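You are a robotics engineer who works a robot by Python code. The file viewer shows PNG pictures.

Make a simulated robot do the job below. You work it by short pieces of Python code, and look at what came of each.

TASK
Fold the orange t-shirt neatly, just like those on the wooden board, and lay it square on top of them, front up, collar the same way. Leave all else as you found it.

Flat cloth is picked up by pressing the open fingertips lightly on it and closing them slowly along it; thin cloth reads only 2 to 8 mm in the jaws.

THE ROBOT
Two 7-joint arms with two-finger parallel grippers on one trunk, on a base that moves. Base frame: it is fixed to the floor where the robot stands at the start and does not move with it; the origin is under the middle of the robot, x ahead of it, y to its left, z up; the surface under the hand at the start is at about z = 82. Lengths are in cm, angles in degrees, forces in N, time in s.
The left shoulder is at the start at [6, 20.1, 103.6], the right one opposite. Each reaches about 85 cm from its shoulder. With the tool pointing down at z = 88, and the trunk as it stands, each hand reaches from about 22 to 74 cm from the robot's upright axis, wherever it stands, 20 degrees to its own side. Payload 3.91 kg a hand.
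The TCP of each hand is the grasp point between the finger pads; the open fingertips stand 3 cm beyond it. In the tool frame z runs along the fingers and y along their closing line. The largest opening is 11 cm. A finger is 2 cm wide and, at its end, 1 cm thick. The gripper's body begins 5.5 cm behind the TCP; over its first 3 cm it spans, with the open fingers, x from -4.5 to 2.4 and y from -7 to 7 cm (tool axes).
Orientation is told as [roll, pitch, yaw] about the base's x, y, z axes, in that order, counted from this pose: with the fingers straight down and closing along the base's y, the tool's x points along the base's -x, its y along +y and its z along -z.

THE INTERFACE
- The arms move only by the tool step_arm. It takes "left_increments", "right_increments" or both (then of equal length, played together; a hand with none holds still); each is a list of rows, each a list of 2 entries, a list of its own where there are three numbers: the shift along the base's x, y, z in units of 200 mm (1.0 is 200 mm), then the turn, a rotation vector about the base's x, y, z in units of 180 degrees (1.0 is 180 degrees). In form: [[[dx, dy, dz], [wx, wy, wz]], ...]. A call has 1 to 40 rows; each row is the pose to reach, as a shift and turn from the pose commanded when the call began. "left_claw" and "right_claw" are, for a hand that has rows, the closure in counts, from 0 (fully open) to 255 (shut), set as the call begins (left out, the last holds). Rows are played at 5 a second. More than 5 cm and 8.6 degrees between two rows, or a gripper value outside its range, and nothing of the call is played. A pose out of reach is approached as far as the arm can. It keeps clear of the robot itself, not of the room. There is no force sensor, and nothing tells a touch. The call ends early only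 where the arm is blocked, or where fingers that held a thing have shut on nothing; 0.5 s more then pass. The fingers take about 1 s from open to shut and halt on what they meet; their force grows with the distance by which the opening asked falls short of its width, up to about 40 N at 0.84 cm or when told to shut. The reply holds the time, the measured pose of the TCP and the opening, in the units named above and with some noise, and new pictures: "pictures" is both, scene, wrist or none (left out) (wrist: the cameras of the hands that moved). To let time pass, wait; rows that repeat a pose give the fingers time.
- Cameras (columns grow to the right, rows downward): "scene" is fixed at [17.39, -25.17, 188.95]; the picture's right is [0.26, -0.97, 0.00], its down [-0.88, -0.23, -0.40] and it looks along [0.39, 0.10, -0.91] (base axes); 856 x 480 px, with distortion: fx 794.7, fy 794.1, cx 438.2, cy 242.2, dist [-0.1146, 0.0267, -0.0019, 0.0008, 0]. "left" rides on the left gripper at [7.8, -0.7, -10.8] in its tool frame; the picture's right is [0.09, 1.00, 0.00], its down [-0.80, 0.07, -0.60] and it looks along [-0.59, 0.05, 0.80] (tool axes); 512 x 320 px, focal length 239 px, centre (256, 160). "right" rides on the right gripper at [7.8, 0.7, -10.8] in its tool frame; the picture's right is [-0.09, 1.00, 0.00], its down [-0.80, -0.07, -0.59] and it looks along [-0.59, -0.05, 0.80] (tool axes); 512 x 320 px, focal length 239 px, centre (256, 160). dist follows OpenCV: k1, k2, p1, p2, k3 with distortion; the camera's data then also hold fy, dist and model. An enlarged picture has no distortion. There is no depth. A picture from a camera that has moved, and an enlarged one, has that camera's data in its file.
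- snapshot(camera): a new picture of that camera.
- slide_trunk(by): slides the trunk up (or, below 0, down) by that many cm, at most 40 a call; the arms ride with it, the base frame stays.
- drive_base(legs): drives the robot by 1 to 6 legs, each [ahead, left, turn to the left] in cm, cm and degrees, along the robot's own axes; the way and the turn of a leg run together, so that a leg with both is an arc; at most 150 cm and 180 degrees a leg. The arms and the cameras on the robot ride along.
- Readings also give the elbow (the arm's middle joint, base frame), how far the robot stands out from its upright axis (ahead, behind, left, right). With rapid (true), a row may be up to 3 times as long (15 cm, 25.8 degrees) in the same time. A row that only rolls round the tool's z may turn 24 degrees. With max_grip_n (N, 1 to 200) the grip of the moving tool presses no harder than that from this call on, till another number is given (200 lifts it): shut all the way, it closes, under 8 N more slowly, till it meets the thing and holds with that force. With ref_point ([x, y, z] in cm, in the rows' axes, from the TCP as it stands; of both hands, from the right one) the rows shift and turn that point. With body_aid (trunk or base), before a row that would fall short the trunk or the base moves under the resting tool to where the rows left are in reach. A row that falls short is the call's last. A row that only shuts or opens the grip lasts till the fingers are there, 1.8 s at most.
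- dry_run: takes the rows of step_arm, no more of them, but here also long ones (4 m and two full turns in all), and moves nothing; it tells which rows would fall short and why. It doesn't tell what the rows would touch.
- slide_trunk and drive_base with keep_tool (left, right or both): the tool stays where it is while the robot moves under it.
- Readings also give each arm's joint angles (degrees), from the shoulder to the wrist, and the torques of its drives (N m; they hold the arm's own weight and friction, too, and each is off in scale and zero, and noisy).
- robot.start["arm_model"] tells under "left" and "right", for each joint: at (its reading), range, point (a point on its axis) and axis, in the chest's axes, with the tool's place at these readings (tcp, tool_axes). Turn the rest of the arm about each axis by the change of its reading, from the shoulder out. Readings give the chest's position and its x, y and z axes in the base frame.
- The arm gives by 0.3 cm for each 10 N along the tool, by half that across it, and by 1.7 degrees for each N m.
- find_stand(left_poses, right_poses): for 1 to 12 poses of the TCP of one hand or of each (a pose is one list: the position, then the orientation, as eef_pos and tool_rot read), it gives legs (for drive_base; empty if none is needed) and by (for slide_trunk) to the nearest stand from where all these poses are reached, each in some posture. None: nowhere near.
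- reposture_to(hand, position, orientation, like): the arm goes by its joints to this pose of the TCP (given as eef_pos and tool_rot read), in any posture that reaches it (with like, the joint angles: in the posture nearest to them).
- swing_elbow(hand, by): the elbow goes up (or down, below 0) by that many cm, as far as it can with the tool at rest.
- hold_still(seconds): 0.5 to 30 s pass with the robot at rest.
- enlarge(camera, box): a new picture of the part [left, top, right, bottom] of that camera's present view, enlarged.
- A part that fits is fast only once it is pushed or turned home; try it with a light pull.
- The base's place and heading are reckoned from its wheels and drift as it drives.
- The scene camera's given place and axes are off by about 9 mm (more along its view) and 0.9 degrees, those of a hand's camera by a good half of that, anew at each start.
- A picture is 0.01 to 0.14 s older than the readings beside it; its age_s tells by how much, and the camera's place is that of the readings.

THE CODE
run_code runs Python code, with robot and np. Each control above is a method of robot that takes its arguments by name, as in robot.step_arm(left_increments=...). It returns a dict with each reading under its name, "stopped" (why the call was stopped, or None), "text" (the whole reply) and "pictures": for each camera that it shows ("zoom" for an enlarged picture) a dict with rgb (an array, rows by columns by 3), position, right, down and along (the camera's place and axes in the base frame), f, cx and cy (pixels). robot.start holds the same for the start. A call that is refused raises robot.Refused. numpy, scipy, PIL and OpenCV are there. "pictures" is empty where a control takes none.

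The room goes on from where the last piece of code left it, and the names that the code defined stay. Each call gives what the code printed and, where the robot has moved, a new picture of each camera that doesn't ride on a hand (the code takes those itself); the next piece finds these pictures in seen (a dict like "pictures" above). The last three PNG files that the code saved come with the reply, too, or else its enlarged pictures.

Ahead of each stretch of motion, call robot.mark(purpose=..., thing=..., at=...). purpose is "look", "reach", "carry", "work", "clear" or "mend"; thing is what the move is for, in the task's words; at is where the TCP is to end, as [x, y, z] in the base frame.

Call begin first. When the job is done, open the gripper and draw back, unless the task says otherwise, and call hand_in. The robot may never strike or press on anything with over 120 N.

Request:
begin()

```text
The code runs in /workdir/runs/start0.
time: 0.0
left_eef_pos: [49.03, 9.39, 103.05]
left_tool_rot: [0.0, 0.1, 0.0]
left_opening: 11.0
left_joint angles: [-23.0, 32.0, -2.2, 83.6, -18.4, 72.7, 27.9]
left_joint torques: [-4.78, -12.72, 2.19, -6.35, 0.06, 0.03, -0.1]
left_elbow: [22.5, 23.4, 132.9]
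right_eef_pos: [40.55, -28.4, 98.67]
right_tool_rot: [0.0, 0.0, 0.1]
right_opening: 11.0
right_joint angles: [0.6, 12.5, -3.8, 107.2, -22.2, 60.6, 6.7]
right_joint torques: [-3.68, -10.31, 2.15, -5.27, -0.05, 0.2, -0.01]
right_elbow: [13.3, -31.5, 134.6]
trunk travel left (down, up): [-48.0, 11.0]
robot x, y, heading: [0.11, 0.03, -0.1]
stands out: [54.0, 29.0, 30.0, 38.0]
chest position: [0.19, -0.05, 103.56]
chest axes: [[1.0, 0.0, -0.0018], [0.0, 1.0, 0.0005], [0.0018, -0.0005, 1.0]]
at 0 s; pictures: scene
```

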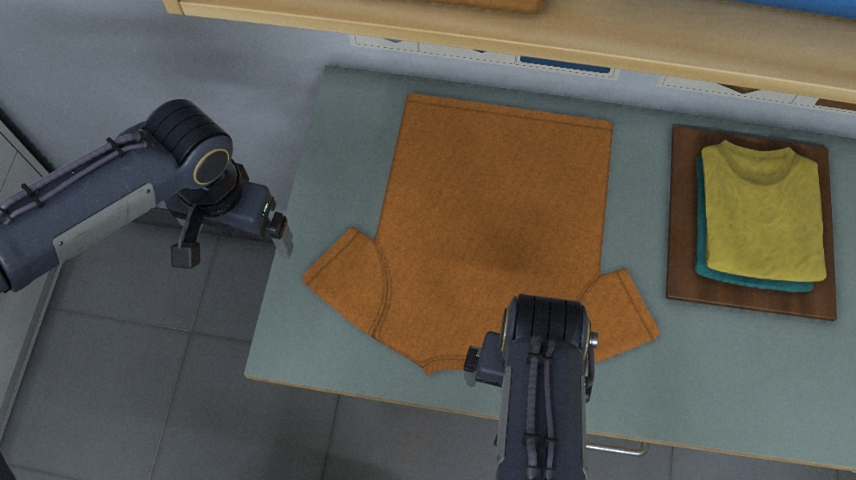

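```python
from PIL import Image
import cv2
print(robot.start.keys())
sc=robot.start['pictures']['scene']
print({k:v for k,v in sc.items() if k!='rgb'})
def save(p,n): Image.fromarray(p['rgb']).save(n)
r=robot.enlarge(camera='scene',box=[650,110,856,335]); z1=r['pictures']['zoom']; save(z1,'z1.png'); print({k:v for k,v in z1.items() if k!='rgb'}, z1['rgb'].shape)
r=robot.enlarge(camera='scene',box=[280,70,680,400]); z2=r['pictures']['zoom']; save(z2,'z2.png')
a=robot.snapshot(camera='left')['pictures']['left'];b=robot.snapshot(camera='right')['pictures']['right']
Image.fromarray(np.hstack([a['rgb'],b['rgb']])).save('w.png')
print({k:v for k,v in b.items() if k!='rgb'})
print(robot.start['arm_model'])
```

```text
dict_keys(['stopped', 'text', 'time', 'left_eef_pos', 'left_tool_rot', 'left_opening', 'left_joint angles', 'left_joint torques', 'left_elbow', 'right_eef_pos', 'right_tool_rot', 'right_opening', 'right_joint angles', 'right_joint torques', 'right_elbow', 'trunk travel left (down, up)', 'robot x, y, heading', 'stands out', 'chest position', 'chest axes', 'pictures', 'arm_model'])
{'position': array([ 17.39, -25.17, 188.95]), 'right': array([ 0.2551, -0.9669,  0.    ]), 'down': array([-0.8841, -0.2332, -0.4049]), 'along': array([ 0.3915,  0.1033, -0.9144]), 'f': 794.7, 'cx': 438.2, 'cy': 242.2, 'fy': 794.1, 'dist': array([-0.1146,  0.0267, -0.0019,  0.0008,  0.    ]), 'model': 'radial', 'age_s': 0.051}
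{'position': array([ 17.39, -25.17, 188.95]), 'right': array([ 0.2551, -0.9669,  0.    ]), 'down': array([-0.8841, -0.2332, -0.4049]), 'along': array([ 0.3915,  0.1033, -0.9144]), 'f': 1635.7, 'cx': -99.4, 'cy': 280.4, 'age_s': 0.051} (479, 856, 3)
{'position': array([ 32.91, -27.73, 109.48]), 'right': array([ 0.0866,  0.9962, -0.0016]), 'down': array([ 0.8015, -0.0688,  0.5941]), 'along': array([ 0.5917, -0.0527, -0.8044]), 'f': 239.3, 'cx': 256.0, 'cy': 160.0, 'age_s': 0.048}
{'left': {'at': [-23.02, 32.01, -2.15, 83.59, -18.38, 72.71, 27.9], 'range': [[-129.0, 129.0], [-84.0, 118.0], [-147.0, 147.0], [2.0, 152.0], [-164.0, 164.0], [-115.0, 115.0], [-172.0, 172.0]], 'point': [[5.84, 14.66, -15.09], [5.81, 20.19, 0.02], [10.75, 21.17, 8.83], [22.25, 23.45, 29.38], [30.69, 18.98, 26.43], [48.6, 9.5, 20.18], [48.62, 9.5, 13.18]], 'axis': [[-0.0017, 0.3433, 0.9392], [0.3917, 0.8644, -0.3153], [-0.4863, -0.0964, -0.8685], [0.3621, 0.8823, -0.3007], [-0.8446, 0.447, 0.2948], [0.468, 0.8837, 0.0007], [-0.0026, 0.0006, 1.0]], 'slides': [False, False, False, False, False, False, False], 'tcp': [48.66, 9.49, -0.32], 'tool_axes': [[-1.0, 0.0, -0.0026], [0.0, 1.0, -0.0006], [0.0026, -0.0006, -1.0]]}, 'right': {'at': [0.62, 12.51, -3.75, 107.18, -22.17, 60.61, 6.69], 'range': [[-129.0, 129.0], [-84.0, 118.0], [-147.0, 147.0], [2.0, 152.0], [-164.0, 164.0], [-115.0, 115.0], [-172.0, 172.0]], 'point': [[5.84, -14.58, -15.08], [5.81, -20.09, 0.04], [7.99, -23.5, 9.34], [13.08, -31.47, 31.03], [21.74, -30.45, 26.16], [40.13, -28.29, 15.81], [40.15, -28.29, 8.81]], 'axis': [[0.0017, 0.3425, -0.9395], [0.0102, 0.9395, 0.3425], [0.215, -0.3365, 0.9168], [0.0741, 0.9417, 0.3283], [0.8669, 0.1019, -0.488], [-0.1175, 0.9931, -0.0013], [0.0034, -0.0009, -1.0]], 'slides': [False, False, False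, False, False, False, False], 'tcp': [40.2, -28.3, -4.69], 'tool_axes': [[-1.0, -0.0009, -0.0034], [-0.0009, 1.0, -0.0009], [0.0034, -0.0009, -1.0]]}}
at 0 s; pictures: z1.png, z2.png, w.png
```

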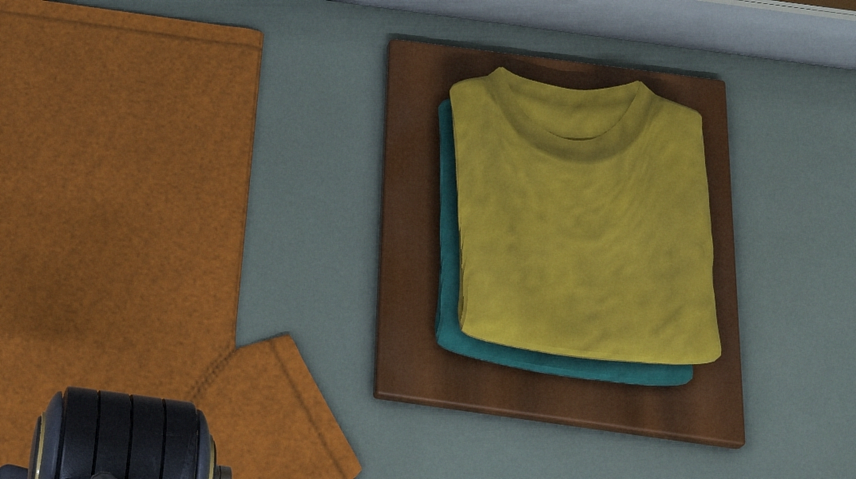

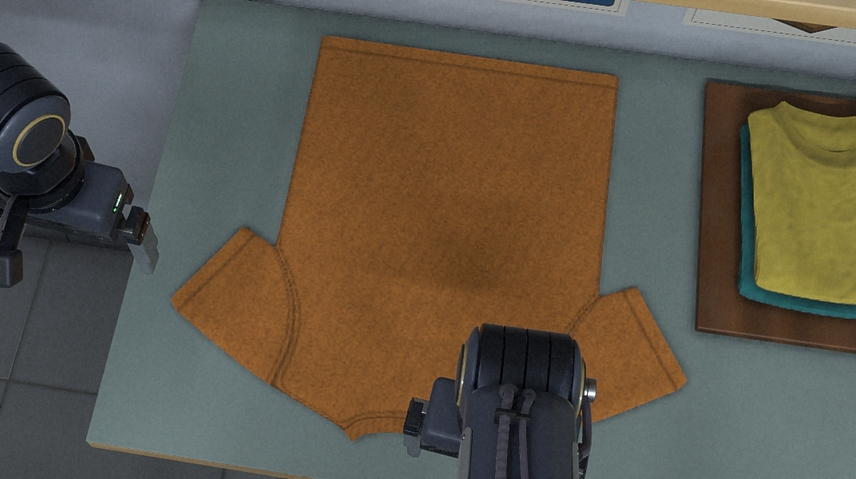

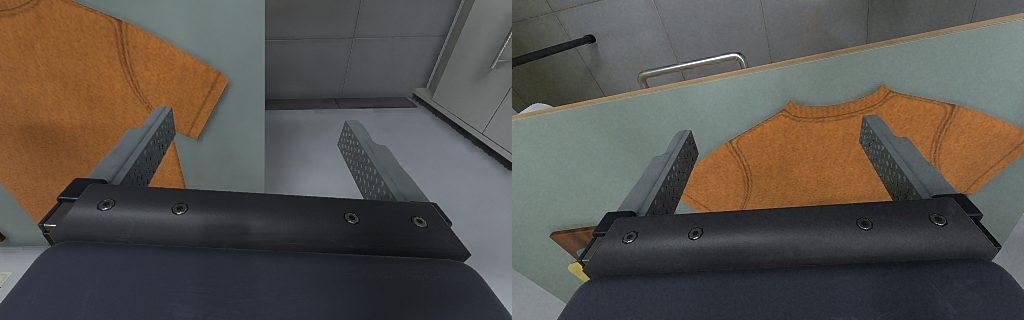

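```python
def proj(p,P):
    P=np.asarray(P,float); d=P-p['position']
    z=d@p['along']; x=d@p['right']/z; y=d@p['down']/z
    if 'dist' in p:
        k1,k2,p1,p2,k3=p['dist']; r2=x*x+y*y; k=1+k1*r2+k2*r2**2+k3*r2**3
        x,y=x*k+2*p1*x*y+p2*(r2+2*x*x), y*k+p1*(r2+2*y*y)+2*p2*x*y
    return np.stack([p['f']*x+p['cx'],p.get('fy',p['f'])*y+p['cy']],-1)
def ray(p,u,v):
    x=(u-p['cx'])/p['f']; y=(v-p['cy'])/p.get('fy',p['f'])
    if 'dist' in p:
        q=cv2.undistortPoints(np.array([[[x,y]]],float),np.eye(3),np.array(p['dist']))[0,0]; x,y=q
    return p['along']+x*p['right']+y*p['down']
def bp(p,u,v,z=82):
    d=ray(p,u,v); return p['position']+d*(z-p['position'][2])/d[2]
from PIL import ImageDraw
def top(p,z=82,xr=(20,100),yr=(-85,15),s=10,grid=True):
    xs=xr[1]-np.arange(int((xr[1]-xr[0])*s))/s; ys=yr[1]-np.arange(int((yr[1]-yr[0])*s))/s
    X,Y=np.meshgrid(xs,ys,indexing='ij'); P=np.stack([X,Y,np.full_like(X,z)],-1)
    uv=proj(p,P).astype(np.float32)
    bad=((P-p['position'])@p['along'])<=0; uv[bad]=-10
    im=cv2.remap(p['rgb'],uv[...,0],uv[...,1],cv2.INTER_CUBIC)
    im=Image.fromarray(im); d=ImageDraw.Draw(im,'RGBA')
    if grid:
        for x in range(int(np.ceil(xr[0]/5)*5),int(xr[1])+1,5):
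            d.line([(0,(xr[1]-x)*s),(im.width,(xr[1]-x)*s)],fill=(255,255,255,70 if x%10==0 else 30)); d.text((2,(xr[1]-x)*s),str(x),fill=(255,255,0))
        for y in range(int(np.ceil(yr[0]/5)*5),int(yr[1])+1,5):
            d.line([((yr[1]-y)*s,0),((yr[1]-y)*s,im.height)],fill=(255,255,255,70 if y%10==0 else 30)); d.text(((yr[1]-y)*s+2,2),str(y),fill=(255,255,0))
    return im
top(sc).save('t.png')
top(b,xr=(20,70),yr=(-65,5),s=12).save('tb.png')
top(a,xr=(20,70),yr=(-45,25),s=12).save('ta.png')
```

```text
at 0 s; pictures: t.png, tb.png, ta.png
```

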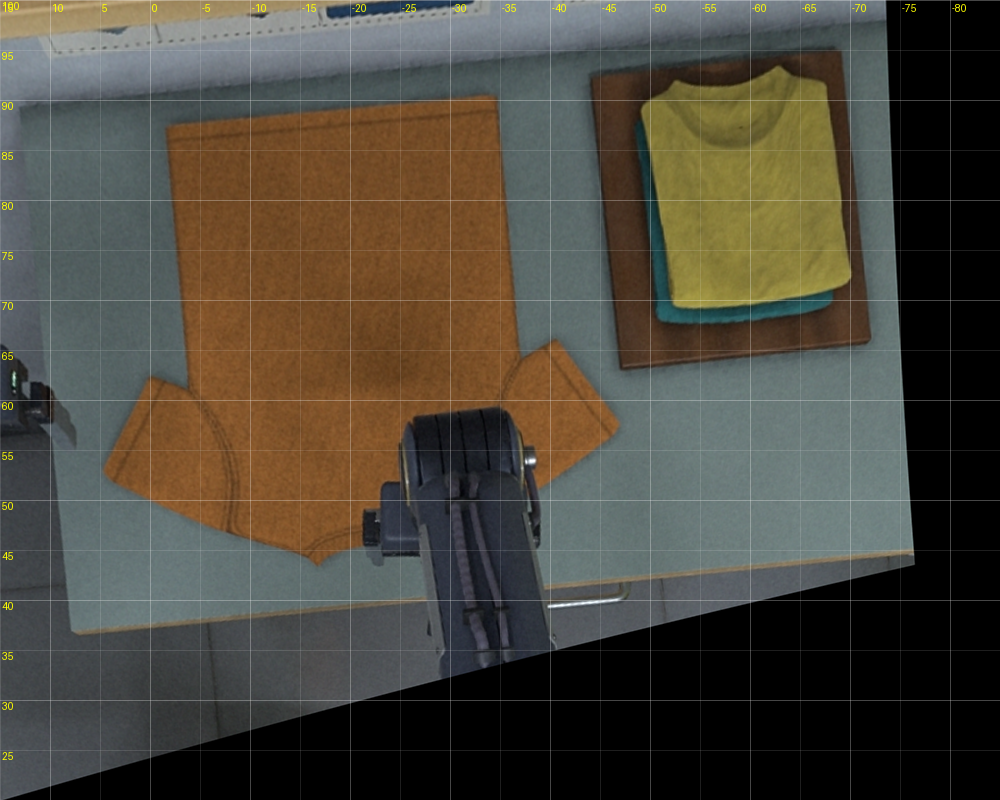

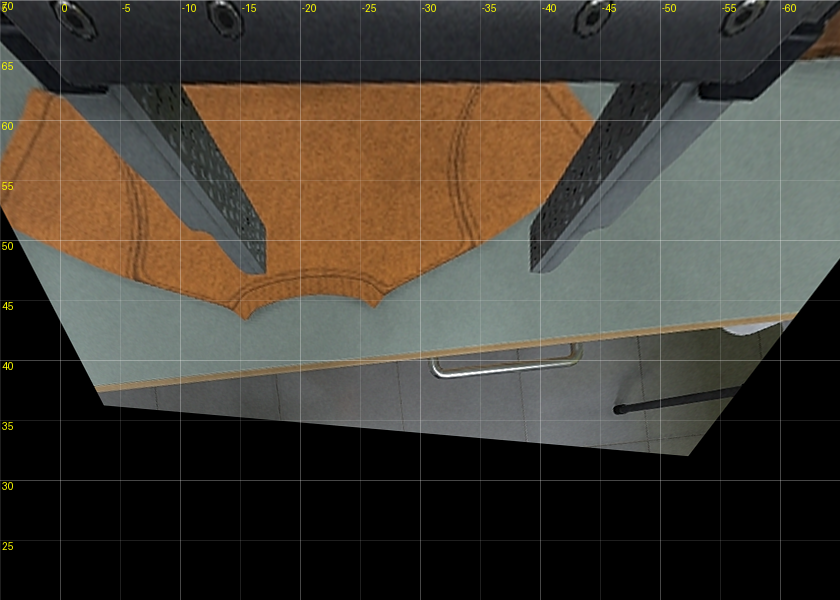

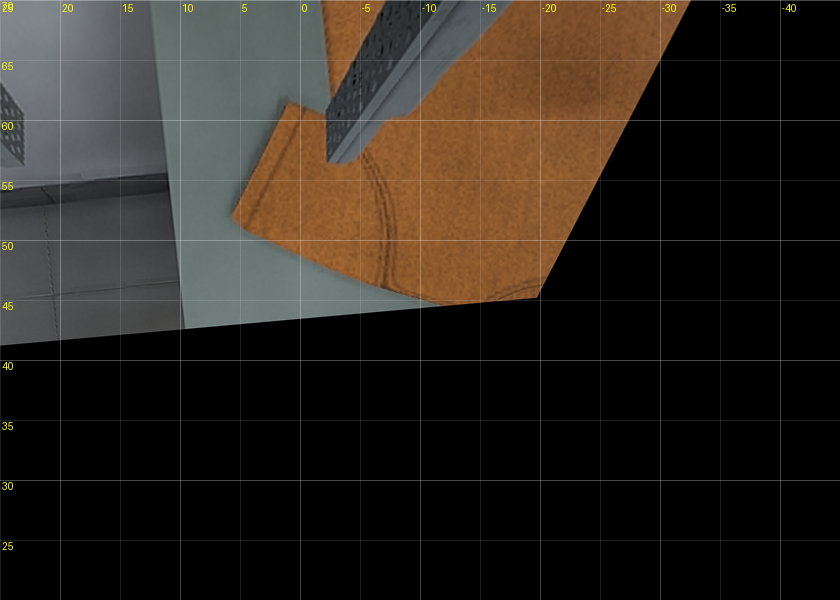

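```python
r=robot.enlarge(camera='scene',box=[130,0,430,170]); z3=r['pictures']['zoom']; save(z3,'z3.png')
r=robot.enlarge(camera='scene',box=[480,0,856,210]); z4=r['pictures']['zoom']; save(z4,'z4.png')
r=robot.enlarge(camera='right',box=[230,50,430,175]); z5=r['pictures']['zoom']; save(z5,'z5.png')
for uv in [(185,14),(438,48),(850,99)]:
    print(uv,[np.round(bp(sc,*uv,z),1).tolist() for z in (105,110,115,120,125,130)])
```

```text
(185, 14) [[77.3, 26.1, 105.0], [73.7, 23.1, 110.0], [70.1, 20.0, 115.0], [66.6, 17.0, 120.0], [63.0, 13.9, 125.0], [59.4, 10.9, 130.0]]
(438, 48) [[80.1, -8.6, 105.0], [76.4, -9.6, 110.0], [72.6, -10.6, 115.0], [68.9, -11.6, 120.0], [65.2, -12.5, 125.0], [61.4, -13.5, 130.0]]
(850, 99) [[86.6, -62.3, 105.0], [82.5, -60.1, 110.0], [78.4, -57.9, 115.0], [74.3, -55.7, 120.0], [70.1, -53.4, 125.0], [66.0, -51.2, 130.0]]
at 0 s; pictures: z3.png, z4.png, z5.png
```

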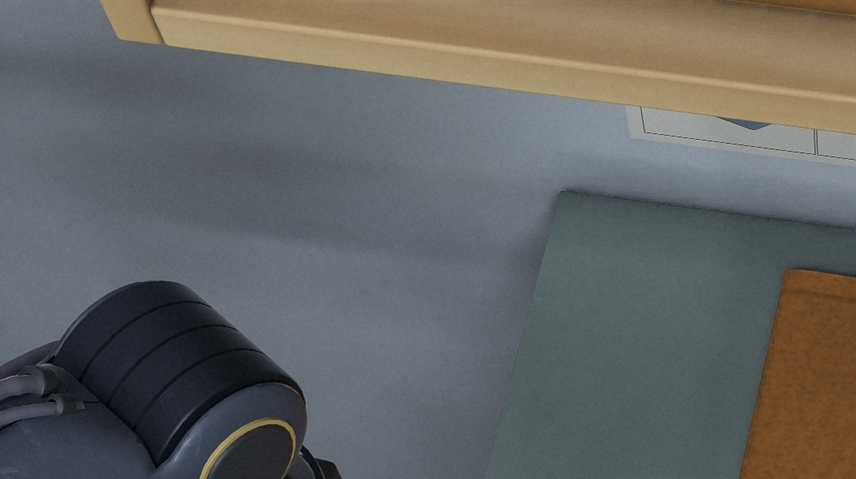

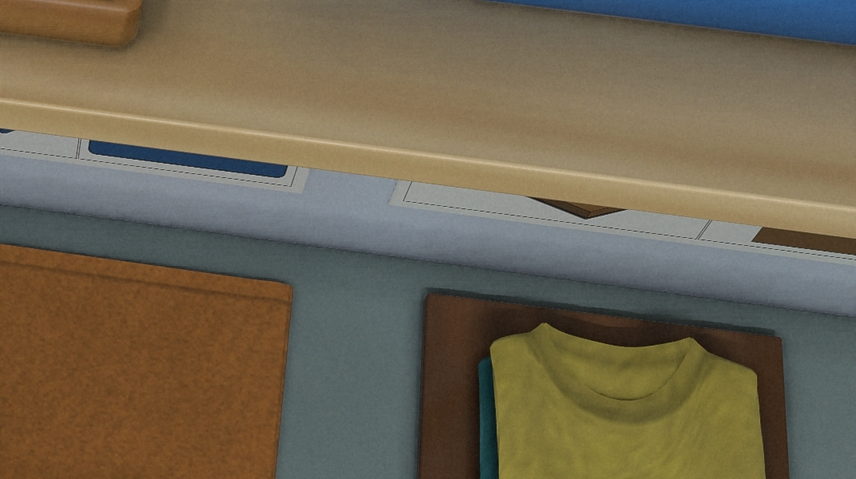

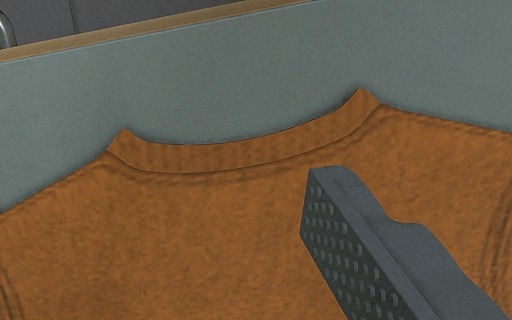

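```python
from scipy.spatial.transform import Rotation as Rot, Slerp
from scipy.optimize import least_squares
R0=np.diag([-1.,1,-1])
def Rrpy(rpy): return Rot.from_euler('xyz',rpy,degrees=True).as_matrix()@R0
def rpy(R): return Rot.from_matrix(R@R0).as_euler('xyz',degrees=True)
AM=robot.start['arm_model']
def fk(h,q):
    m=AM[h]; R=np.eye(3); t=np.zeros(3); pts=[]
    for i in range(7):
        p=np.array(m['point'][i]); ax=np.array(m['axis'][i]); ax=ax/np.linalg.norm(ax)
        pts.append(R@p+t)
        Ri=Rot.from_rotvec(ax*np.radians(q[i]-m['at'][i])).as_matrix()
        t=R@(p-Ri@p)+t; R=R@Ri
    return R@np.array(m['tcp'])+t, R@np.array(m['tool_axes']).T, np.array(pts)
def tri(obs):
    A=np.zeros((3,3));B=np.zeros(3)
    for p,u,v in obs:
        d=ray(p,u,v); d/=np.linalg.norm(d); M=np.eye(3)-np.outer(d,d); A+=M; B+=M@p['position']
    X=np.linalg.solve(A,B); return X,[np.round(proj(p,X)-[u,v],1).tolist() for p,u,v in obs]
r=robot.enlarge(camera='right',box=[0,0,260,162]); z6=r['pictures']['zoom']; save(z6,'z6.png')
r=robot.enlarge(camera='left',box=[60,0,300,150]); z7=r['pictures']['zoom']; save(z7,'z7.png')
r=robot.enlarge(camera='right',box=[312,60,512,185]); z8=r['pictures']['zoom']; save(z8,'z8.png')
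for n,uv in dict(hemL=(324,36),hemR=(619,75),armL=(277,246),armR=(600,295),cuffLlow=(245,227),cuffLtop=(170,302),cuffRlow=(638,288),cuffRtop=(688,382),shL=(275,386),colL=(353,441)).items():
    print(n,np.round(bp(z2,*uv,82.2),1))
print('col',bp(z5,361,88,82.2),bp(z5,124,127,82.2))
print(robot.find_stand(left_poses=[[86,-2,85,0,-35,5],[58,3,85,0,0,5],[87,-18,85,0,-35,5]],right_poses=[[88,-32,85,0,-35,5],[60,-42,85,0,0,5],[87,-16,85,0,-35,5]]))
```

```text
hemL [87.2 -1.8 82.2]
hemR [ 90.5 -34.7  82.2]
armL [61.1 -4.1 82.2]
armR [ 64.2 -37.2  82.2]
cuffLlow [62.3 -0.3 82.2]
cuffLtop [52.4  4.6 82.2]
cuffRlow [ 66.  -40.8  82.2]
cuffRtop [ 57.4 -47.1  82.2]
shL [46.7 -8.2 82.2]
colL [ 43.4 -17.   82.2]
col [ 43.35210627 -15.429042    82.2       ] [ 44.27334084 -26.07261225  82.2       ]
{'stopped': None, 'text': 'legs: [[22.5, -15.0, 0.0]]\nby: 10.0', 'legs': [[22.5, -15.0, 0.0]], 'by': 10.0, 'pictures': {}}
at 0 s; pictures: scene, z6.png, z7.png, z8.png
```

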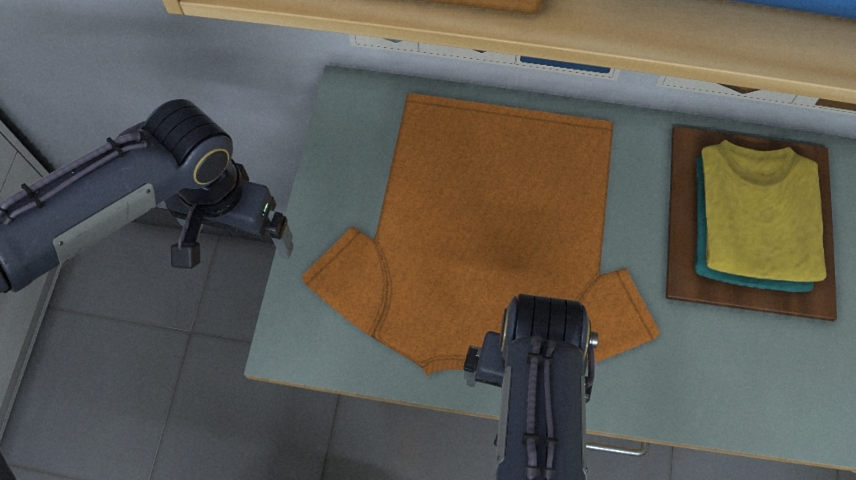

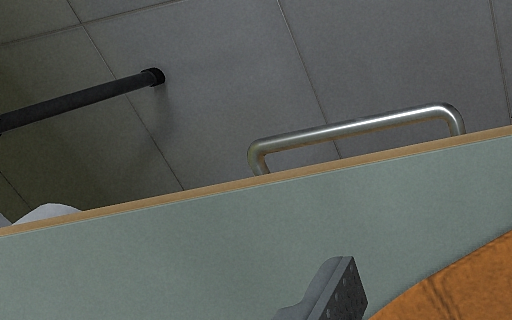

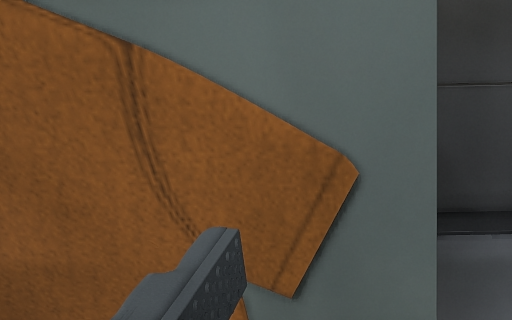

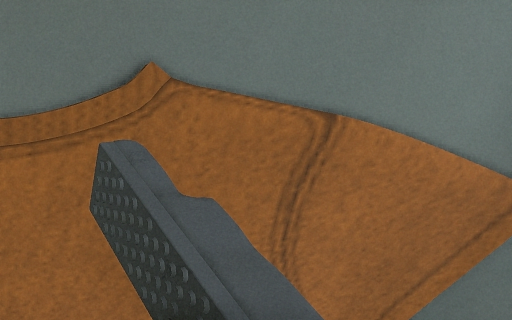

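```python
print('leg foot',bp(z6,155,77,0),'white',bp(z6,50,205,0),bp(z6,50,205,40))
print('cuffLtop',bp(z7,359,175,82.2),'low',bp(z7,293,298,82.2),'sh',bp(z7,128,45,82.2),bp(z8,326,114,82.2),'col',bp(z8,151,62,82.2))
print(tri([(z7,128,45),(z8,326,114)]))
print('edge',bp(z7,436,10,82),bp(z7,436,310,82),bp(z6,0,228,82),bp(z6,510,127,82))
def ik(h,p,R,q0,elbow_pref=None):
    m=AM[h]; lo,hi=np.array(m['range']).T
    def f(q):
        t,Rq,pts=fk(h,q)
        e=[(t-p),30*Rot.from_matrix(Rq@R.T).as_rotvec(),0.003*(q-q0)]
        return np.concatenate(e)
    s=least_squares(f,np.clip(q0,lo+1,hi-1),bounds=(lo,hi)); t,Rq,pts=fk(h,s.x)
    return s.x,np.linalg.norm(t-p),pts
def body(h,q):
    t,R,pts=fk(h,q); S=[]
    for A,B,r in [(pts[1],pts[3],4.5),(pts[3],pts[5],4.2),(pts[5],t-R[:,2]*9,4)]:
        for s in np.linspace(0,1,10): S.append([*(A+(B-A)*s),r])
    for y in (-4.5,0,4.5): S.append([*(t+R@[-1,y,-8]),3.6])
    S.append([*(t+R@[7.8,0,-11.5]),2.5]); S.append([*(t+R@[0,0,-2]),3]);S.append([*(t+R@[0,0,1]),2.5])
    return np.array(S)
def clear(A,B): return (np.linalg.norm(A[:,None,:3]-B[None,:,:3],axis=2)-A[:,None,3]-B[None,:,3]).min()
# chest frame = shirt frame, collar at u0 ahead of the robot axis
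def test(near,far,u0,vs,oN,oF,sg=1):
    q={h:np.array(AM[h]['at']) for h in AM}
    for k,(s,hh) in enumerate([(1,0),(0,.85),(-1,0)]):
        out=[];B=[]
        for h,u,Rr,o in [(near,12,14,oN[k]),(far,41.5,6,oF[k])]:
            R=Rrpy(o); tip=np.array([u0+u,sg*(8.75+s*Rr)-vs,82.3+hh*Rr-103.56]); p=tip-3*R[:,2]
            q[h],e,pts=ik(h,p,R,q[h]); B.append(body(h,q[h])); out.append((h,round(e,1),np.round(q[h]).tolist(),np.round(pts[3]).tolist()))
        print(k,round(clear(*B),1),out)
for u0 in (30,26):
  print('near=left',u0); test('left','right',u0,0,[[0,-20,-20]]*3,[[0,-40,20]]*3)
  print('near=right',u0); test('right','left',u0,0,[[0,-20,20]]*3,[[0,-35,-20]]*3)
```

```text
leg foot [  45.07866987 -102.72854682    0.        ] white [  70.23355957 -143.58431672    0.        ] [  56.59689184 -101.25537382   40.        ]
cuffLtop [52.09765808  5.81552953 82.2       ] low [61.49859812  1.22054223 82.2       ] sh [46.1502801  -6.77586892 82.2       ] [46.56826961 -6.72155066 82.2       ] col [ 43.33365777 -15.4326117   82.2       ]
(array([46.31505754, -6.79556885, 82.3087203 ]), [[-0.5, 3.7], [1.8, -4.1]])
edge [43.10062372  9.65150021 82.        ] [61.72794642 11.70267486 82.        ] [ 43.47906439 -61.02329245  82.        ] [ 40.11021777 -28.06693517  82.        ]
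near=left 30
0 14.4 [('left', np.float64(0.0), [2.0, 26.0, -9.0, 127.0, -40.0, 8.0, 6.0], [21.0, 31.0, 28.0]), ('right', np.float64(0.0), [-32.0, 81.0, -11.0, 47.0, -29.0, 24.0, 29.0], [34.0, -6.0, 11.0])]
1 6.2 [('left', np.float64(0.0), [-23.0, 18.0, 1.0, 120.0, -35.0, 34.0, 29.0], [15.0, 27.0, 32.0]), ('right', np.float64(0.0), [-28.0, 69.0, -8.0, 59.0, -29.0, 23.0, 24.0], [34.0, -10.0, 17.0])]
2 5.3 [('left', np.float64(0.0), [-50.0, 50.0, -16.0, 112.0, -37.0, 16.0, 52.0], [22.0, 9.0, 27.0]), ('right', np.float64(0.0), [-22.0, 69.0, -9.0, 66.0, -31.0, 14.0, 22.0], [35.0, -13.0, 16.0])]
near=right 30
0 4.1 [('right', np.float64(0.0), [-59.0, 67.0, -9.0, 82.0, -26.0, 34.0, 54.0], [22.0, 0.0, 22.0]), ('left', np.float64(0.0), [4.0, 59.0, 7.0, 71.0, -32.0, 20.0, -1.0], [35.0, 28.0, 16.0])]
1 6.7 [('right', np.float64(0.0), [-52.0, 38.0, -9.0, 102.0, -27.0, 39.0, 43.0], [19.0, -14.0, 31.0]), ('left', np.float64(0.0), [-6.0, 57.0, 4.0, 69.0, -31.0, 26.0, 6.0], [34.0, 24.0, 18.0])]
2 15.6 [('right', np.float64(0.0), [-41.0, 42.0, -23.0, 123.0, -36.0, 7.0, 37.0], [23.0, -15.0, 29.0]), ('left', np.float64(0.0), [-13.0, 65.0, -1.0, 66.0, -32.0, 21.0, 14.0], [36.0, 19.0, 16.0])]
near=left 26
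0 14.8 [('left', np.float64(0.0), [-5.0, 23.0, -17.0, 135.0, -41.0, 3.0, 7.0], [19.0, 30.0, 30.0]), ('right', np.float64(0.0), [-38.0, 76.0, -18.0, 61.0, -25.0, 17.0, 34.0], [32.0, -4.0, 15.0])]
1 7.0 [('left', np.float64(0.0), [-31.0, 13.0, -4.0, 127.0, -35.0, 33.0, 32.0], [12.0, 28.0, 32.0]), ('right', np.float64(0.0), [-34.0, 64.0, -15.0, 71.0, -27.0, 17.0, 28.0], [31.0, -9.0, 20.0])]
2 6.1 [('left', np.float64(0.0), [-59.0, 49.0, -21.0, 118.0, -33.0, 12.0, 54.0], [19.0, 7.0, 28.0]), ('right', np.float64(0.0), [-28.0, 65.0, -16.0, 77.0, -29.0, 6.0, 26.0], [33.0, -12.0, 18.0])]
near=right 26
0 3.4 [('right', np.float64(0.0), [-64.0, 65.0, -11.0, 87.0, -25.0, 32.0, 58.0], [19.0, 1.0, 23.0]), ('left', np.float64(0.0), [2.0, 54.0, 3.0, 82.0, -35.0, 14.0, 5.0], [33.0, 28.0, 19.0])]
1 8.0 [('right', np.float64(0.0), [-59.0, 35.0, -12.0, 108.0, -26.0, 37.0, 47.0], [16.0, -14.0, 32.0]), ('left', np.float64(0.0), [-8.0, 51.0, 1.0, 81.0, -34.0, 20.0, 12.0], [32.0, 24.0, 21.0])]
2 16.2 [('right', np.float64(0.0), [-51.0, 41.0, -29.0, 130.0, -34.0, 2.0, 41.0], [20.0, -13.0, 30.0]), ('left', np.float64(0.0), [-17.0, 61.0, -7.0, 78.0, -34.0, 14.0, 20.0], [34.0, 18.0, 19.0])]
at 0 s; pictures: none, as the robot has not moved
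```

```python
for tgt in ([8,0,75],[8,0,55],[5,0,40]):
    p0=np.array(robot.start['right_eef_pos']); mid=np.array([40,0,tgt[2]])
    rows=[[((mid-p0)/20).tolist(),[0,0,0]]]
    for x in np.arange(38,tgt[0]-1,-2): rows.append([((np.array([x,0,tgt[2]])-p0)/20).tolist(),[0,0,0]])
    try:
        r=robot.dry_run(right_increments=rows); print(tgt,r['text'])
    except robot.Refused as e: print('ref',e)
```

```text
[8, 0, 75] right hand would fall short: row 7, 8, 9, 10, 11, 12, 13, 14, 15, 16, 17 (row 7: the arm would meet the robot's body; short by 0.4 cm and 0.0 degrees; no clear posture reaches the last pose from here; it does with the base -7.1 cm ahead and 7.1 to the left and the trunk moved by -30.0; with body_aid the robot looks for a place from which the rows are in reach)
[8, 0, 55] right hand would fall short: row 11, 12, 13, 14, 15, 16, 17 (row 11: the arm would meet the robot's body; short by 1.9 cm and 0.0 degrees; no clear posture reaches the last pose from here; it does with the base -14.1 cm ahead and 14.1 to the left; it does with the tool turned by [0.0, 30.0, 0.0] degrees about the base axes; with body_aid the robot looks for a place from which the rows are in reach)
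[5, 0, 40] right hand would fall short: row 1, 2, 3, 4, 5, 6, 7, 8, 9, 10, 11, 12, 13, 14, 15, 16, 17, 18 (row 1: joint 2 at its end (1 is at the shoulder); short by 0.7 cm and 0.0 degrees; no clear posture reaches the last pose from here; it does with the base 14.1 cm ahead and 14.1 to the left; with body_aid the robot looks for a place from which the rows are in reach)
at 0 s; pictures: scene
```

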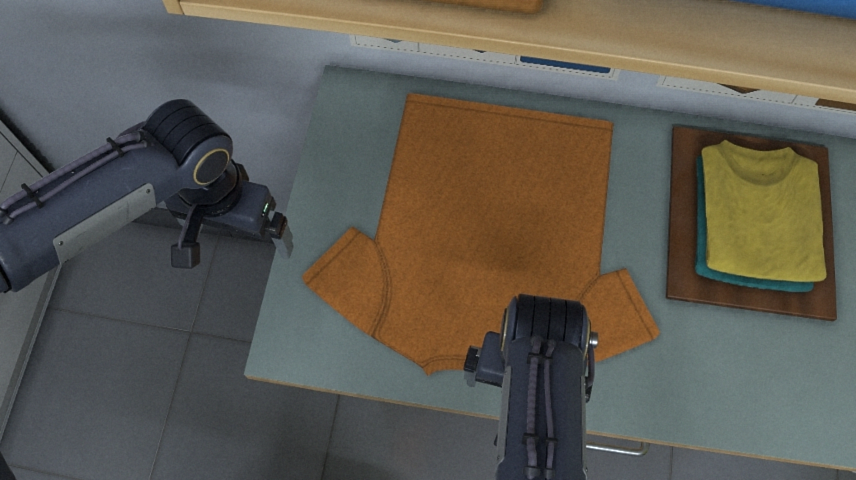

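```python
CMD={}; LAST={}
def sync(r,hands=('left','right')):
    for h in hands: CMD[h]=(np.array(r[h+'_eef_pos'],float),Rrpy(r[h+'_tool_rot']))
sync(robot.start)
from scipy.interpolate import PchipInterpolator
def path(h,wps,n,ease=True,start=None,ts=None):
    p0,R0_=start or CMD[h]
    P=np.array([p0]+[np.array(w[0],float) for w in wps]); Rs=[R0_]+[w[1] for w in wps]
    rv=np.array([Rot.from_matrix(R@R0_.T).as_rotvec() for R in Rs])
    if ts is None:
        d=np.maximum(np.linalg.norm(np.diff(P,axis=0),axis=1),np.degrees(np.linalg.norm(np.diff(rv,axis=0),axis=1))*0.55)+1e-3
        ts=np.r_[0,np.cumsum(d)]/d.sum()
    s=np.arange(1,n+1)/n
    if ease: s=0.4*s+0.6*(0.5-0.5*np.cos(np.pi*s))
    Pi=PchipInterpolator(ts,P)(s); Ri=PchipInterpolator(ts,rv)(s)
    return [(Pi[i],Rot.from_rotvec(Ri[i]).as_matrix()@R0_) for i in range(n)]
def torows(h,poses):
    p0,Rc=CMD[h]
    return [[((p-p0)/20).tolist(),(Rot.from_matrix(R@Rc.T).as_rotvec()/np.pi).tolist()] for p,R in poses]
def show(r):
    print('t',r['time'],'stopped',r['stopped'])
    for h in ('left','right'):
        print(' ',h,r[h+'_eef_pos'],r[h+'_tool_rot'],'open',r[h+'_opening'],'err',np.round(np.array(r[h+'_eef_pos'])-CMD[h][0],2),'\n     q',r[h+'_joint angles'],'tq',r[h+'_joint torques'],'elb',r[h+'_elbow'])
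def claw(w): return int(round(255*(1-w/11)))
def go(L=None,R=None,lc=None,rc=None,pictures='none',dry=False,quiet=False,**kw):
    args=dict(kw)
    if L is not None: args['left_increments']=torows('left',L)
    if R is not None: args['right_increments']=torows('right',R)
    if dry:
        r=robot.dry_run(**{k:v for k,v in args.items() if 'increments' in k}); print('DRY',r['text']); return r
    if lc is not None: args['left_claw']=lc
    if rc is not None: args['right_claw']=rc
    if pictures!='none': args['pictures']=pictures
    r=robot.step_arm(**args)
    if L is not None: CMD['left']=L[-1]
    if R is not None: CMD['right']=R[-1]
    LAST['r']=r
    if not quiet: show(r)
    return r
robot.mark(purpose='look',thing='wall shelf over the orange t-shirt',at=[50,10,109])
L=path('left',[([50,10,109],Rrpy([0,-50,0]))],9)
r=go(L=L,lc=claw(4),pictures='wrist')
s1=r['pictures']['left']; Image.fromarray(s1['rgb']).resize((1024,640)).save('s1.png'); print(r['text'])
```

```text
t 2.9 stopped None
  left [49.88, 10.02, 109.07] [-0.2, -50.2, 0.2] open 3.97 err [-0.12  0.02  0.07] 
     q [-42.9, 12.9, -15.2, 114.8, -73.4, 32.7, 78.0] tq [-2.94, -6.41, 2.08, -6.64, -0.35, -0.13, -0.14] elb [11.5, 26.6, 136.3]
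  right [40.52, -28.36, 98.7] [0.0, 0.1, 0.1] open 11.0 err [-0.03  0.04  0.03] 
     q [0.6, 12.6, -3.7, 107.1, -22.1, 60.7, 6.7] tq [-3.56, -10.58, 2.13, -5.35, -0.07, 0.19, -0.01] elb [13.4, -31.5, 134.5]
time: 2.9
left_eef_pos: [49.88, 10.02, 109.07]
left_tool_rot: [-0.2, -50.2, 0.2]
left_opening: 3.97
left_joint angles: [-42.9, 12.9, -15.2, 114.8, -73.4, 32.7, 78.0]
left_joint torques: [-2.94, -6.41, 2.08, -6.64, -0.35, -0.13, -0.14]
left_elbow: [11.5, 26.6, 136.3]
right_eef_pos: [40.52, -28.36, 98.7]
right_tool_rot: [0.0, 0.1, 0.1]
right_opening: 11.0
right_joint angles: [0.6, 12.6, -3.7, 107.1, -22.1, 60.7, 6.7]
right_joint torques: [-3.56, -10.58, 2.13, -5.35, -0.07, 0.19, -0.01]
right_elbow: [13.4, -31.5, 134.5]
left joints allow a turn about the tool's z of: [250.0, -220.0]
trunk travel left (down, up): [-48.0, 11.0]
robot x, y, heading: [0.11, 0.03, -0.1]
stands out: [53.0, 29.0, 34.0, 38.0]
chest position: [0.14, -0.04, 103.56]
chest axes: [[1.0, 0.0, -0.0013], [0.0, 1.0, 0.0004], [0.0013, -0.0004, 1.0]]
at 3 s; pictures: scene, s1.png
```

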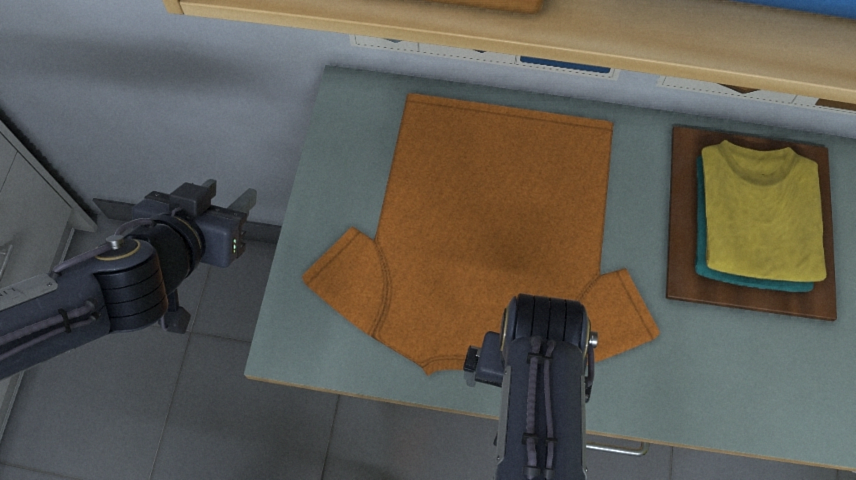

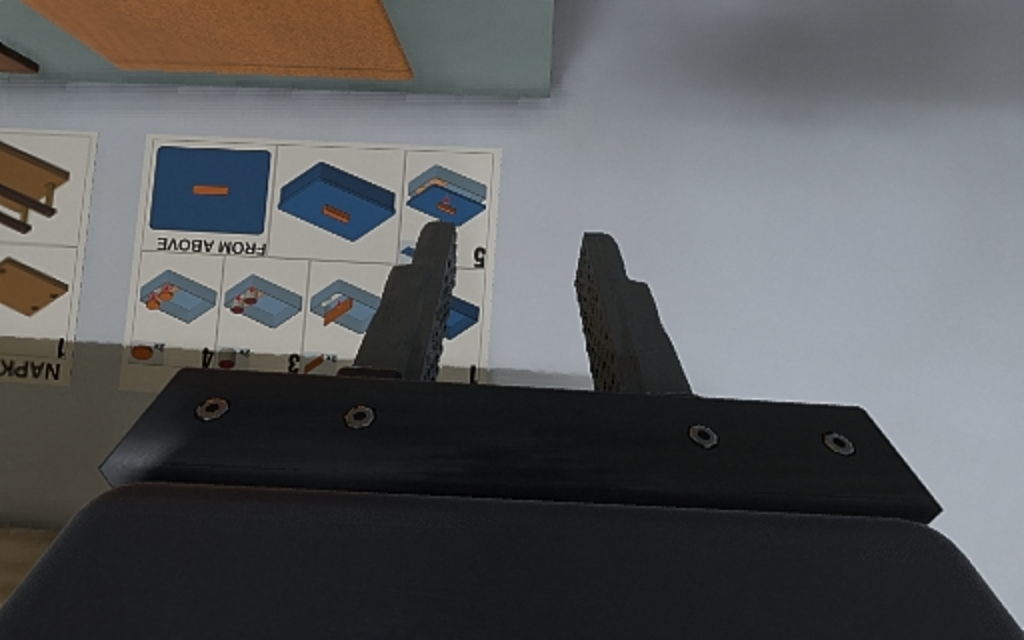

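```python
print(bp(s1,275,48,82),bp(s1,206,39,82.3),bp(s1,59,33,82.3))
def wall(p,u,v):
    d=ray(p,u,v); n=np.array([1,0.095,0]); t=(89.2+0.095*14.5-n@p['position'])/(n@d); return p['position']+t*d
print('junction',wall(s1,10,264),'poster bottom',wall(s1,250,74))
r=robot.enlarge(camera='left',box=[0,0,300,187]); z9=r['pictures']['zoom']; save(z9,'z9.png')
r=robot.enlarge(camera='scene',box=[680,125,850,305]); z10=r['pictures']['zoom']; save(z10,'z10.png')
r=robot.enlarge(camera='right',box=[0,200,160,300]); z11=r['pictures']['zoom']; save(z11,'z11.png')
```

```text
[87.57149935 14.33952586 82.        ] [86.20004515 -0.54301612 82.3       ] [ 89.7237559  -33.03698817  82.3       ]
junction [ 94.47993919 -41.07830728 133.94834047] poster bottom [89.69607338  9.27817496 87.46808645]
at 3 s; pictures: z9.png, z10.png, z11.png
```

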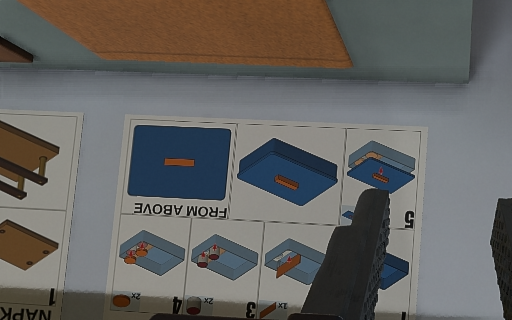

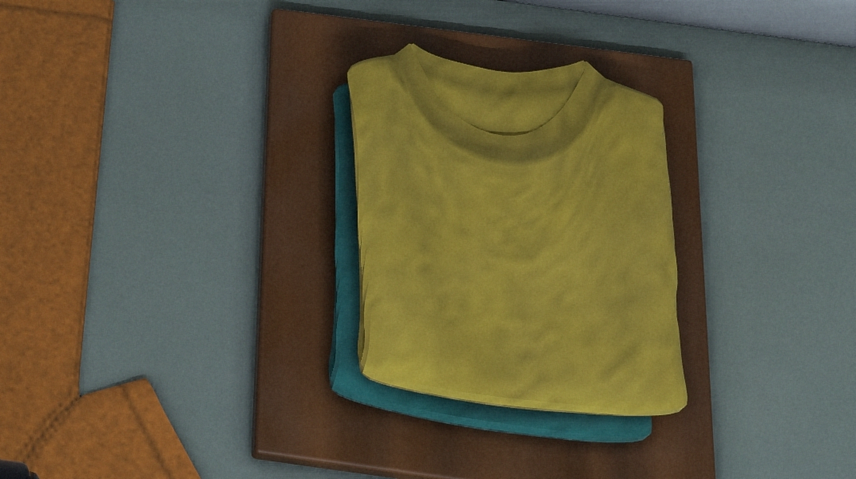

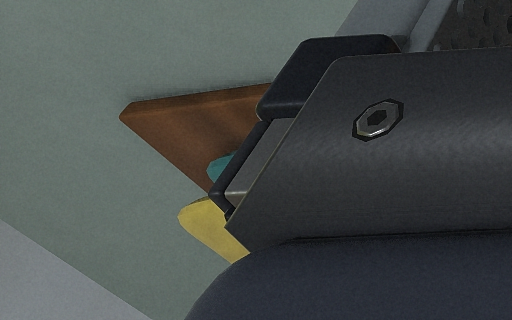

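```python
def adj(p,x):
    q=dict(p); R=Rot.from_rotvec(np.radians(x[3:6])).as_matrix()
    q['position']=p['position']+x[:3]
    for k in ('right','down','along'): q[k]=R@p[k]
    return q
# pts: name -> list of (camgroup,pic,u,v), ztie
PT={'cuffLtop':([('s',z2,170,302),('l',z7,359,175)],.3),'cuffLlow':([('s',z2,245,227),('l',z7,293,298)],.3),
'shL':([('s',z2,275,386),('l',z7,128,45),('r',z8,326,114)],.3),'colL':([('s',z2,353,441),('r',z8,151,62)],.3),
'hemL':([('s',z2,324,36),('l2',z9,352,66)],.3),'hemR':([('s',z2,619,75),('l2',z9,101,57)],.3),
'tabBL':([('s',z3,560,191),('l2',z9,469,82)],0),'handle':([('s',sc,645,452),('r',z6,254,149)],None),
'boardNR':([('s',z1,743,444),('r',z11,121,117)],None),'boardFL':([('s',z1,391,38),('l2',z9,33,59)],None),
'yNR':([('s',z10,685,408),('r',z11,181,215)],None),'tNR':([('s',z10,650,437),('r',z11,208,170)],None)}
names=list(PT)
def BA(x):
    cam={'s':x[0:6],'l':x[6:12],'r':x[12:18]}; zt=x[18]; e=[]
    Rl=Rrpy([0,-50,0])@R0
    cam['l2']=np.r_[Rl@cam['l'][:3],Rl@cam['l'][3:]]
    e+=list(cam['s']/[.5,.5,.8,.55,.55,.55])+list(cam['l']/.3)+list(cam['r']/.3)+[(zt-82)/.4]
    for i,n in enumerate(names):
        X=x[19+3*i:22+3*i]
        for g,p,u,v in PT[n][0]: e+=list((proj(adj(p,cam[g]),X)-[u,v])/(2 if n not in('handle','yNR','tNR') else 4))
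        if PT[n][1] is not None: e.append((X[2]-zt-PT[n][1])/.1)
    return np.array(e)
x0=np.r_[np.zeros(18),82,np.concatenate([bp(*PT[n][0][0][1:],82) for n in names])]
s=least_squares(BA,x0); X=s.x; print(s.cost,np.round(X[:19],2))
for i,n in enumerate(names): print(n,np.round(X[19+3*i:22+3*i],2))
SC=X[:6].copy()
def S(p): return adj(p,SC)
for zz in (86,88,90):
    print(zz,[np.round(bp(S(z10),u,v,zz),1)[:2].tolist() for u,v in [(349,68),(412,44),(587,61),(663,100),(688,412),(364,377)]])
for n,uv in dict(armL=(277,246),armR=(600,295),cuffRlow=(638,288),cuffRtop=(688,382)).items(): print(n,np.round(bp(S(z2),*uv,X[18]+.3),1))
```

```text
4.022545931184614 [ 1.000e-01  3.600e-01 -4.000e-01  4.500e-01  1.300e-01  3.000e-01
  1.300e-01 -1.000e-02  1.200e-01  1.500e-01 -1.000e-01 -1.100e-01
 -2.200e-01 -1.200e-01 -1.000e-02 -2.000e-02  9.000e-02 -1.300e-01
  8.184e+01]
cuffLtop [52.28  5.87 82.15]
cuffLlow [61.88  1.17 82.13]
shL [46.37 -6.84 82.12]
colL [ 43.11 -15.59  82.15]
hemL [86.73 -0.38 82.15]
hemR [ 90.12 -33.06  82.16]
tabBL [88.84 14.58 81.83]
handle [ 42.17 -48.08  72.78]
boardNR [ 65.11 -69.56  83.44]
boardFL [ 91.19 -42.34  82.94]
yNR [ 69.27 -66.2   86.9 ]
tNR [ 68.1  -65.28  84.97]
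86 [[86.1, -46.6], [88.6, -49.9], [90.0, -59.8], [88.5, -64.2], [69.5, -66.8], [67.1, -49.8]]
88 [[84.7, -46.2], [87.2, -49.4], [88.6, -59.1], [87.2, -63.4], [68.5, -65.9], [66.1, -49.4]]
90 [[83.4, -45.7], [85.8, -48.9], [87.2, -58.4], [85.8, -62.6], [67.5, -65.1], [65.1, -48.9]]
armL [60.8 -2.7 82.1]
armR [ 63.9 -35.7  82.1]
cuffRlow [ 65.7 -39.2  82.1]
cuffRtop [ 57.2 -45.6  82.1]
at 3 s; pictures: none, as the robot has not moved
```

```python
def Rz(a): return Rot.from_euler('z',a,degrees=True).as_matrix()
def Rx(a): return Rot.from_euler('x',a,degrees=True).as_matrix()
def Ry(a): return Rot.from_euler('y',a,degrees=True).as_matrix()
FR={'O':np.array([43.6,-20.9,0]),'a':5.35}
def W(u,v,z,F=None):
    F=F or FR; return F['O']+Rz(F['a'])@np.array([u,v,z],float)
def UV(P,F=None):
    F=F or FR; return Rz(F['a']).T@(np.array(P,float)-F['O'])
def pose(u,v,z,pitch=0,yaw=0,roll=0,F=None):
    "fingertip centre at (u,v,z) in shirt frame; pitch>0 = fingers lean away; roll>0 = fingers point to +v"
    F=F or FR; R=Rz(F['a'])@Rx(roll)@Rz(yaw)@Ry(-pitch)@R0
    return W(u,v,z,F)-3*R[:,2],R
def tip(pR): return pR[0]+3*pR[1][:,2]
for vs in (0,5):
  for (yN,pN,yF,pF) in [(0,15,0,35),(10,25,-15,32)]:
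    F={'O':np.array([30.5,-vs,0]),'a':0}
    Lw=[pose(42.6,13.75,88,pF,yF,0,F),pose(42.6,13.75,82.5,pF,yF,0,F),pose(42.6,9,85,pF,yF,10,F),pose(42.6,6,83.5,pF,yF,20,F),pose(42.6,0,84,pF,yF,20,F)]
    Rw=[pose(11.8,22.4,88,pN,yN,0,F),pose(11.8,22.4,82.5,pN,yN,0,F),pose(11.8,9,92,pN,yN,15,F),pose(11.8,-2.6,83.5,pN,yN,35,F),pose(11.8,-9,84,pN,yN,35,F)]
    print(vs,yN,pN,yF,pF); go(L=Lw,R=Rw,dry=True)
```

```text
0 0 15 0 35
DRY every row is in reach
0 10 25 -15 32
DRY every row is in reach
5 0 15 0 35
DRY every row is in reach
5 10 25 -15 32
DRY every row is in reach
at 3 s; pictures: scene
```

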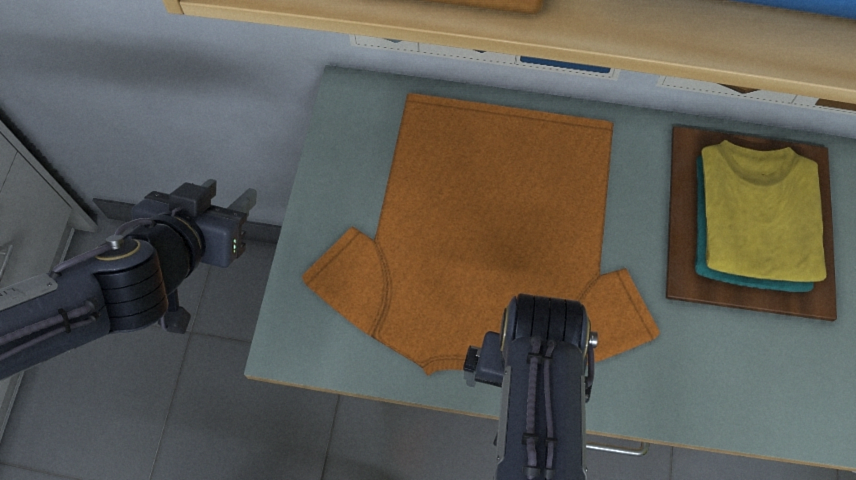

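```python
F={'O':np.array([30.5,0,0]),'a':0}
go(L=[pose(20,5,90,20,0,0,F)],R=[pose(20,2,90,20,0,0,F)],dry=True)
def sim(Lp,Rp,r=None,chest=None):
    r=r or LAST['r']; C=np.array(r['chest axes']).T; c=np.array(r['chest position'])
    q={h:np.array(r[h+'_joint angles']) for h in AM}; out=[]
    for pl,pr in zip(Lp,Rp):
        B=[]
        for h,(p,R) in (('left',pl),('right',pr)):
            q[h],e,pts=ik(h,C.T@(p-c),C.T@R,q[h]); B.append(body(h,q[h]))
        out.append(round(float(clear(*B)),1))
    return out,{h:np.round(q[h]).tolist() for h in q}
for (yN,pN,yF,pF) in [(0,15,0,35),(10,25,-15,32),(10,20,-20,30),(0,0,-15,32)]:
    L=path('left',[pose(42.6,13.75,84,pF,yF,0,F)],8); R=path('right',[pose(11.8,22.4,84,pN,yN,0,F)],8)
    print(yN,pN,yF,pF,sim(L,R))
```

```text
DRY left hand would fall short: row 1 (row 1: the arm would meet the other arm; short by 2.4 cm and 4.0 degrees; another posture of the arm reaches the last pose; with body_aid the robot looks for a place from which the rows are in reach)
right hand would fall short: row 1 (row 1: the arm would meet the other arm; short by 4.3 cm and 3.0 degrees; the last pose is in reach with the trunk moved by 5.0 cm; with body_aid the robot looks for a place from which the rows are in reach)
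0 15 0 35 ([20.3, 15.6, 11.1, 6.0, 4.3, 2.2, 1.8, 0.7], {'left': [-5.0, 60.0, 3.0, 68.0, -55.0, 27.0, 44.0], 'right': [-54.0, 68.0, -0.0, 73.0, -31.0, 51.0, 74.0]})
10 25 -15 32 ([20.4, 16.1, 12.0, 8.7, 7.4, 7.7, 5.2, 2.0], {'left': [5.0, 61.0, 16.0, 64.0, -48.0, 32.0, 15.0], 'right': [-59.0, 65.0, -5.0, 83.0, -42.0, 38.0, 78.0]})
10 20 -20 30 ([20.4, 16.1, 11.9, 9.0, 7.4, 7.1, 5.2, 2.3], {'left': [7.0, 63.0, 20.0, 61.0, -44.0, 36.0, 4.0], 'right': [-55.0, 66.0, -1.0, 79.0, -37.0, 43.0, 71.0]})
0 0 -15 32 ([20.3, 15.7, 10.8, 7.2, 3.9, 1.2, -1.0, -2.2], {'left': [5.0, 61.0, 16.0, 64.0, -48.0, 32.0, 15.0], 'right': [-46.0, 72.0, 5.0, 61.0, -20.0, 64.0, 60.0]})
at 3 s; pictures: scene
```

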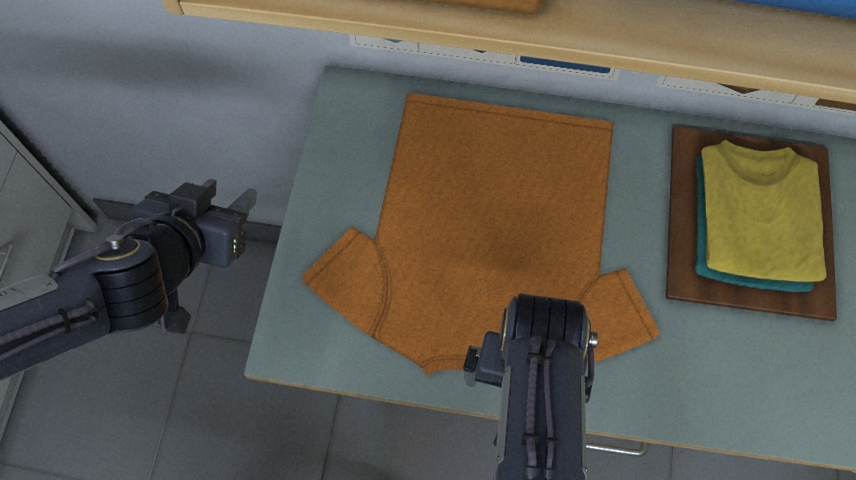

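```python
robot.mark(purpose='reach',thing='orange t-shirt, left sleeve and hem corner',at=W(11.8,22.4,85).tolist())
r=robot.drive_base(legs=[[12.0,-24.3,5.4]]); sync(r); LAST['r']=r; print(r['text'])
a=robot.snapshot(camera='left')['pictures']['left'];b=robot.snapshot(camera='right')['pictures']['right']
Image.fromarray(np.hstack([a['rgb'],b['rgb']])).resize((1536,480)).save('w.png')
```

```text
time: 5.0
left_eef_pos: [61.83, -8.42, 109.06]
left_tool_rot: [-0.1, -50.2, 5.5]
left_opening: 3.97
left_joint angles: [-42.9, 12.9, -15.2, 114.8, -73.4, 32.7, 78.0]
left_joint torques: [-2.71, -6.13, 1.91, -7.0, -0.39, -0.18, -0.12]
left_elbow: [22.1, 4.6, 136.3]
right_eef_pos: [56.11, -47.51, 98.66]
right_tool_rot: [0.0, 0.1, 5.4]
right_opening: 11.0
right_joint angles: [0.7, 12.6, -3.8, 107.1, -22.1, 60.7, 6.6]
right_joint torques: [-3.54, -10.05, 2.16, -5.55, -0.01, 0.2, -0.01]
right_elbow: [29.3, -53.1, 134.5]
trunk travel left (down, up): [-48.0, 11.0]
robot x, y, heading: [13.06, -22.65, 5.3]
stands out: [53.0, 29.0, 34.0, 38.0]
chest position: [13.25, -23.05, 103.56]
chest axes: [[0.9956, 0.0934, -0.0016], [-0.0934, 0.9956, 0.0007], [0.0016, -0.0005, 1.0]]
at 5 s; pictures: scene, w.png
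```

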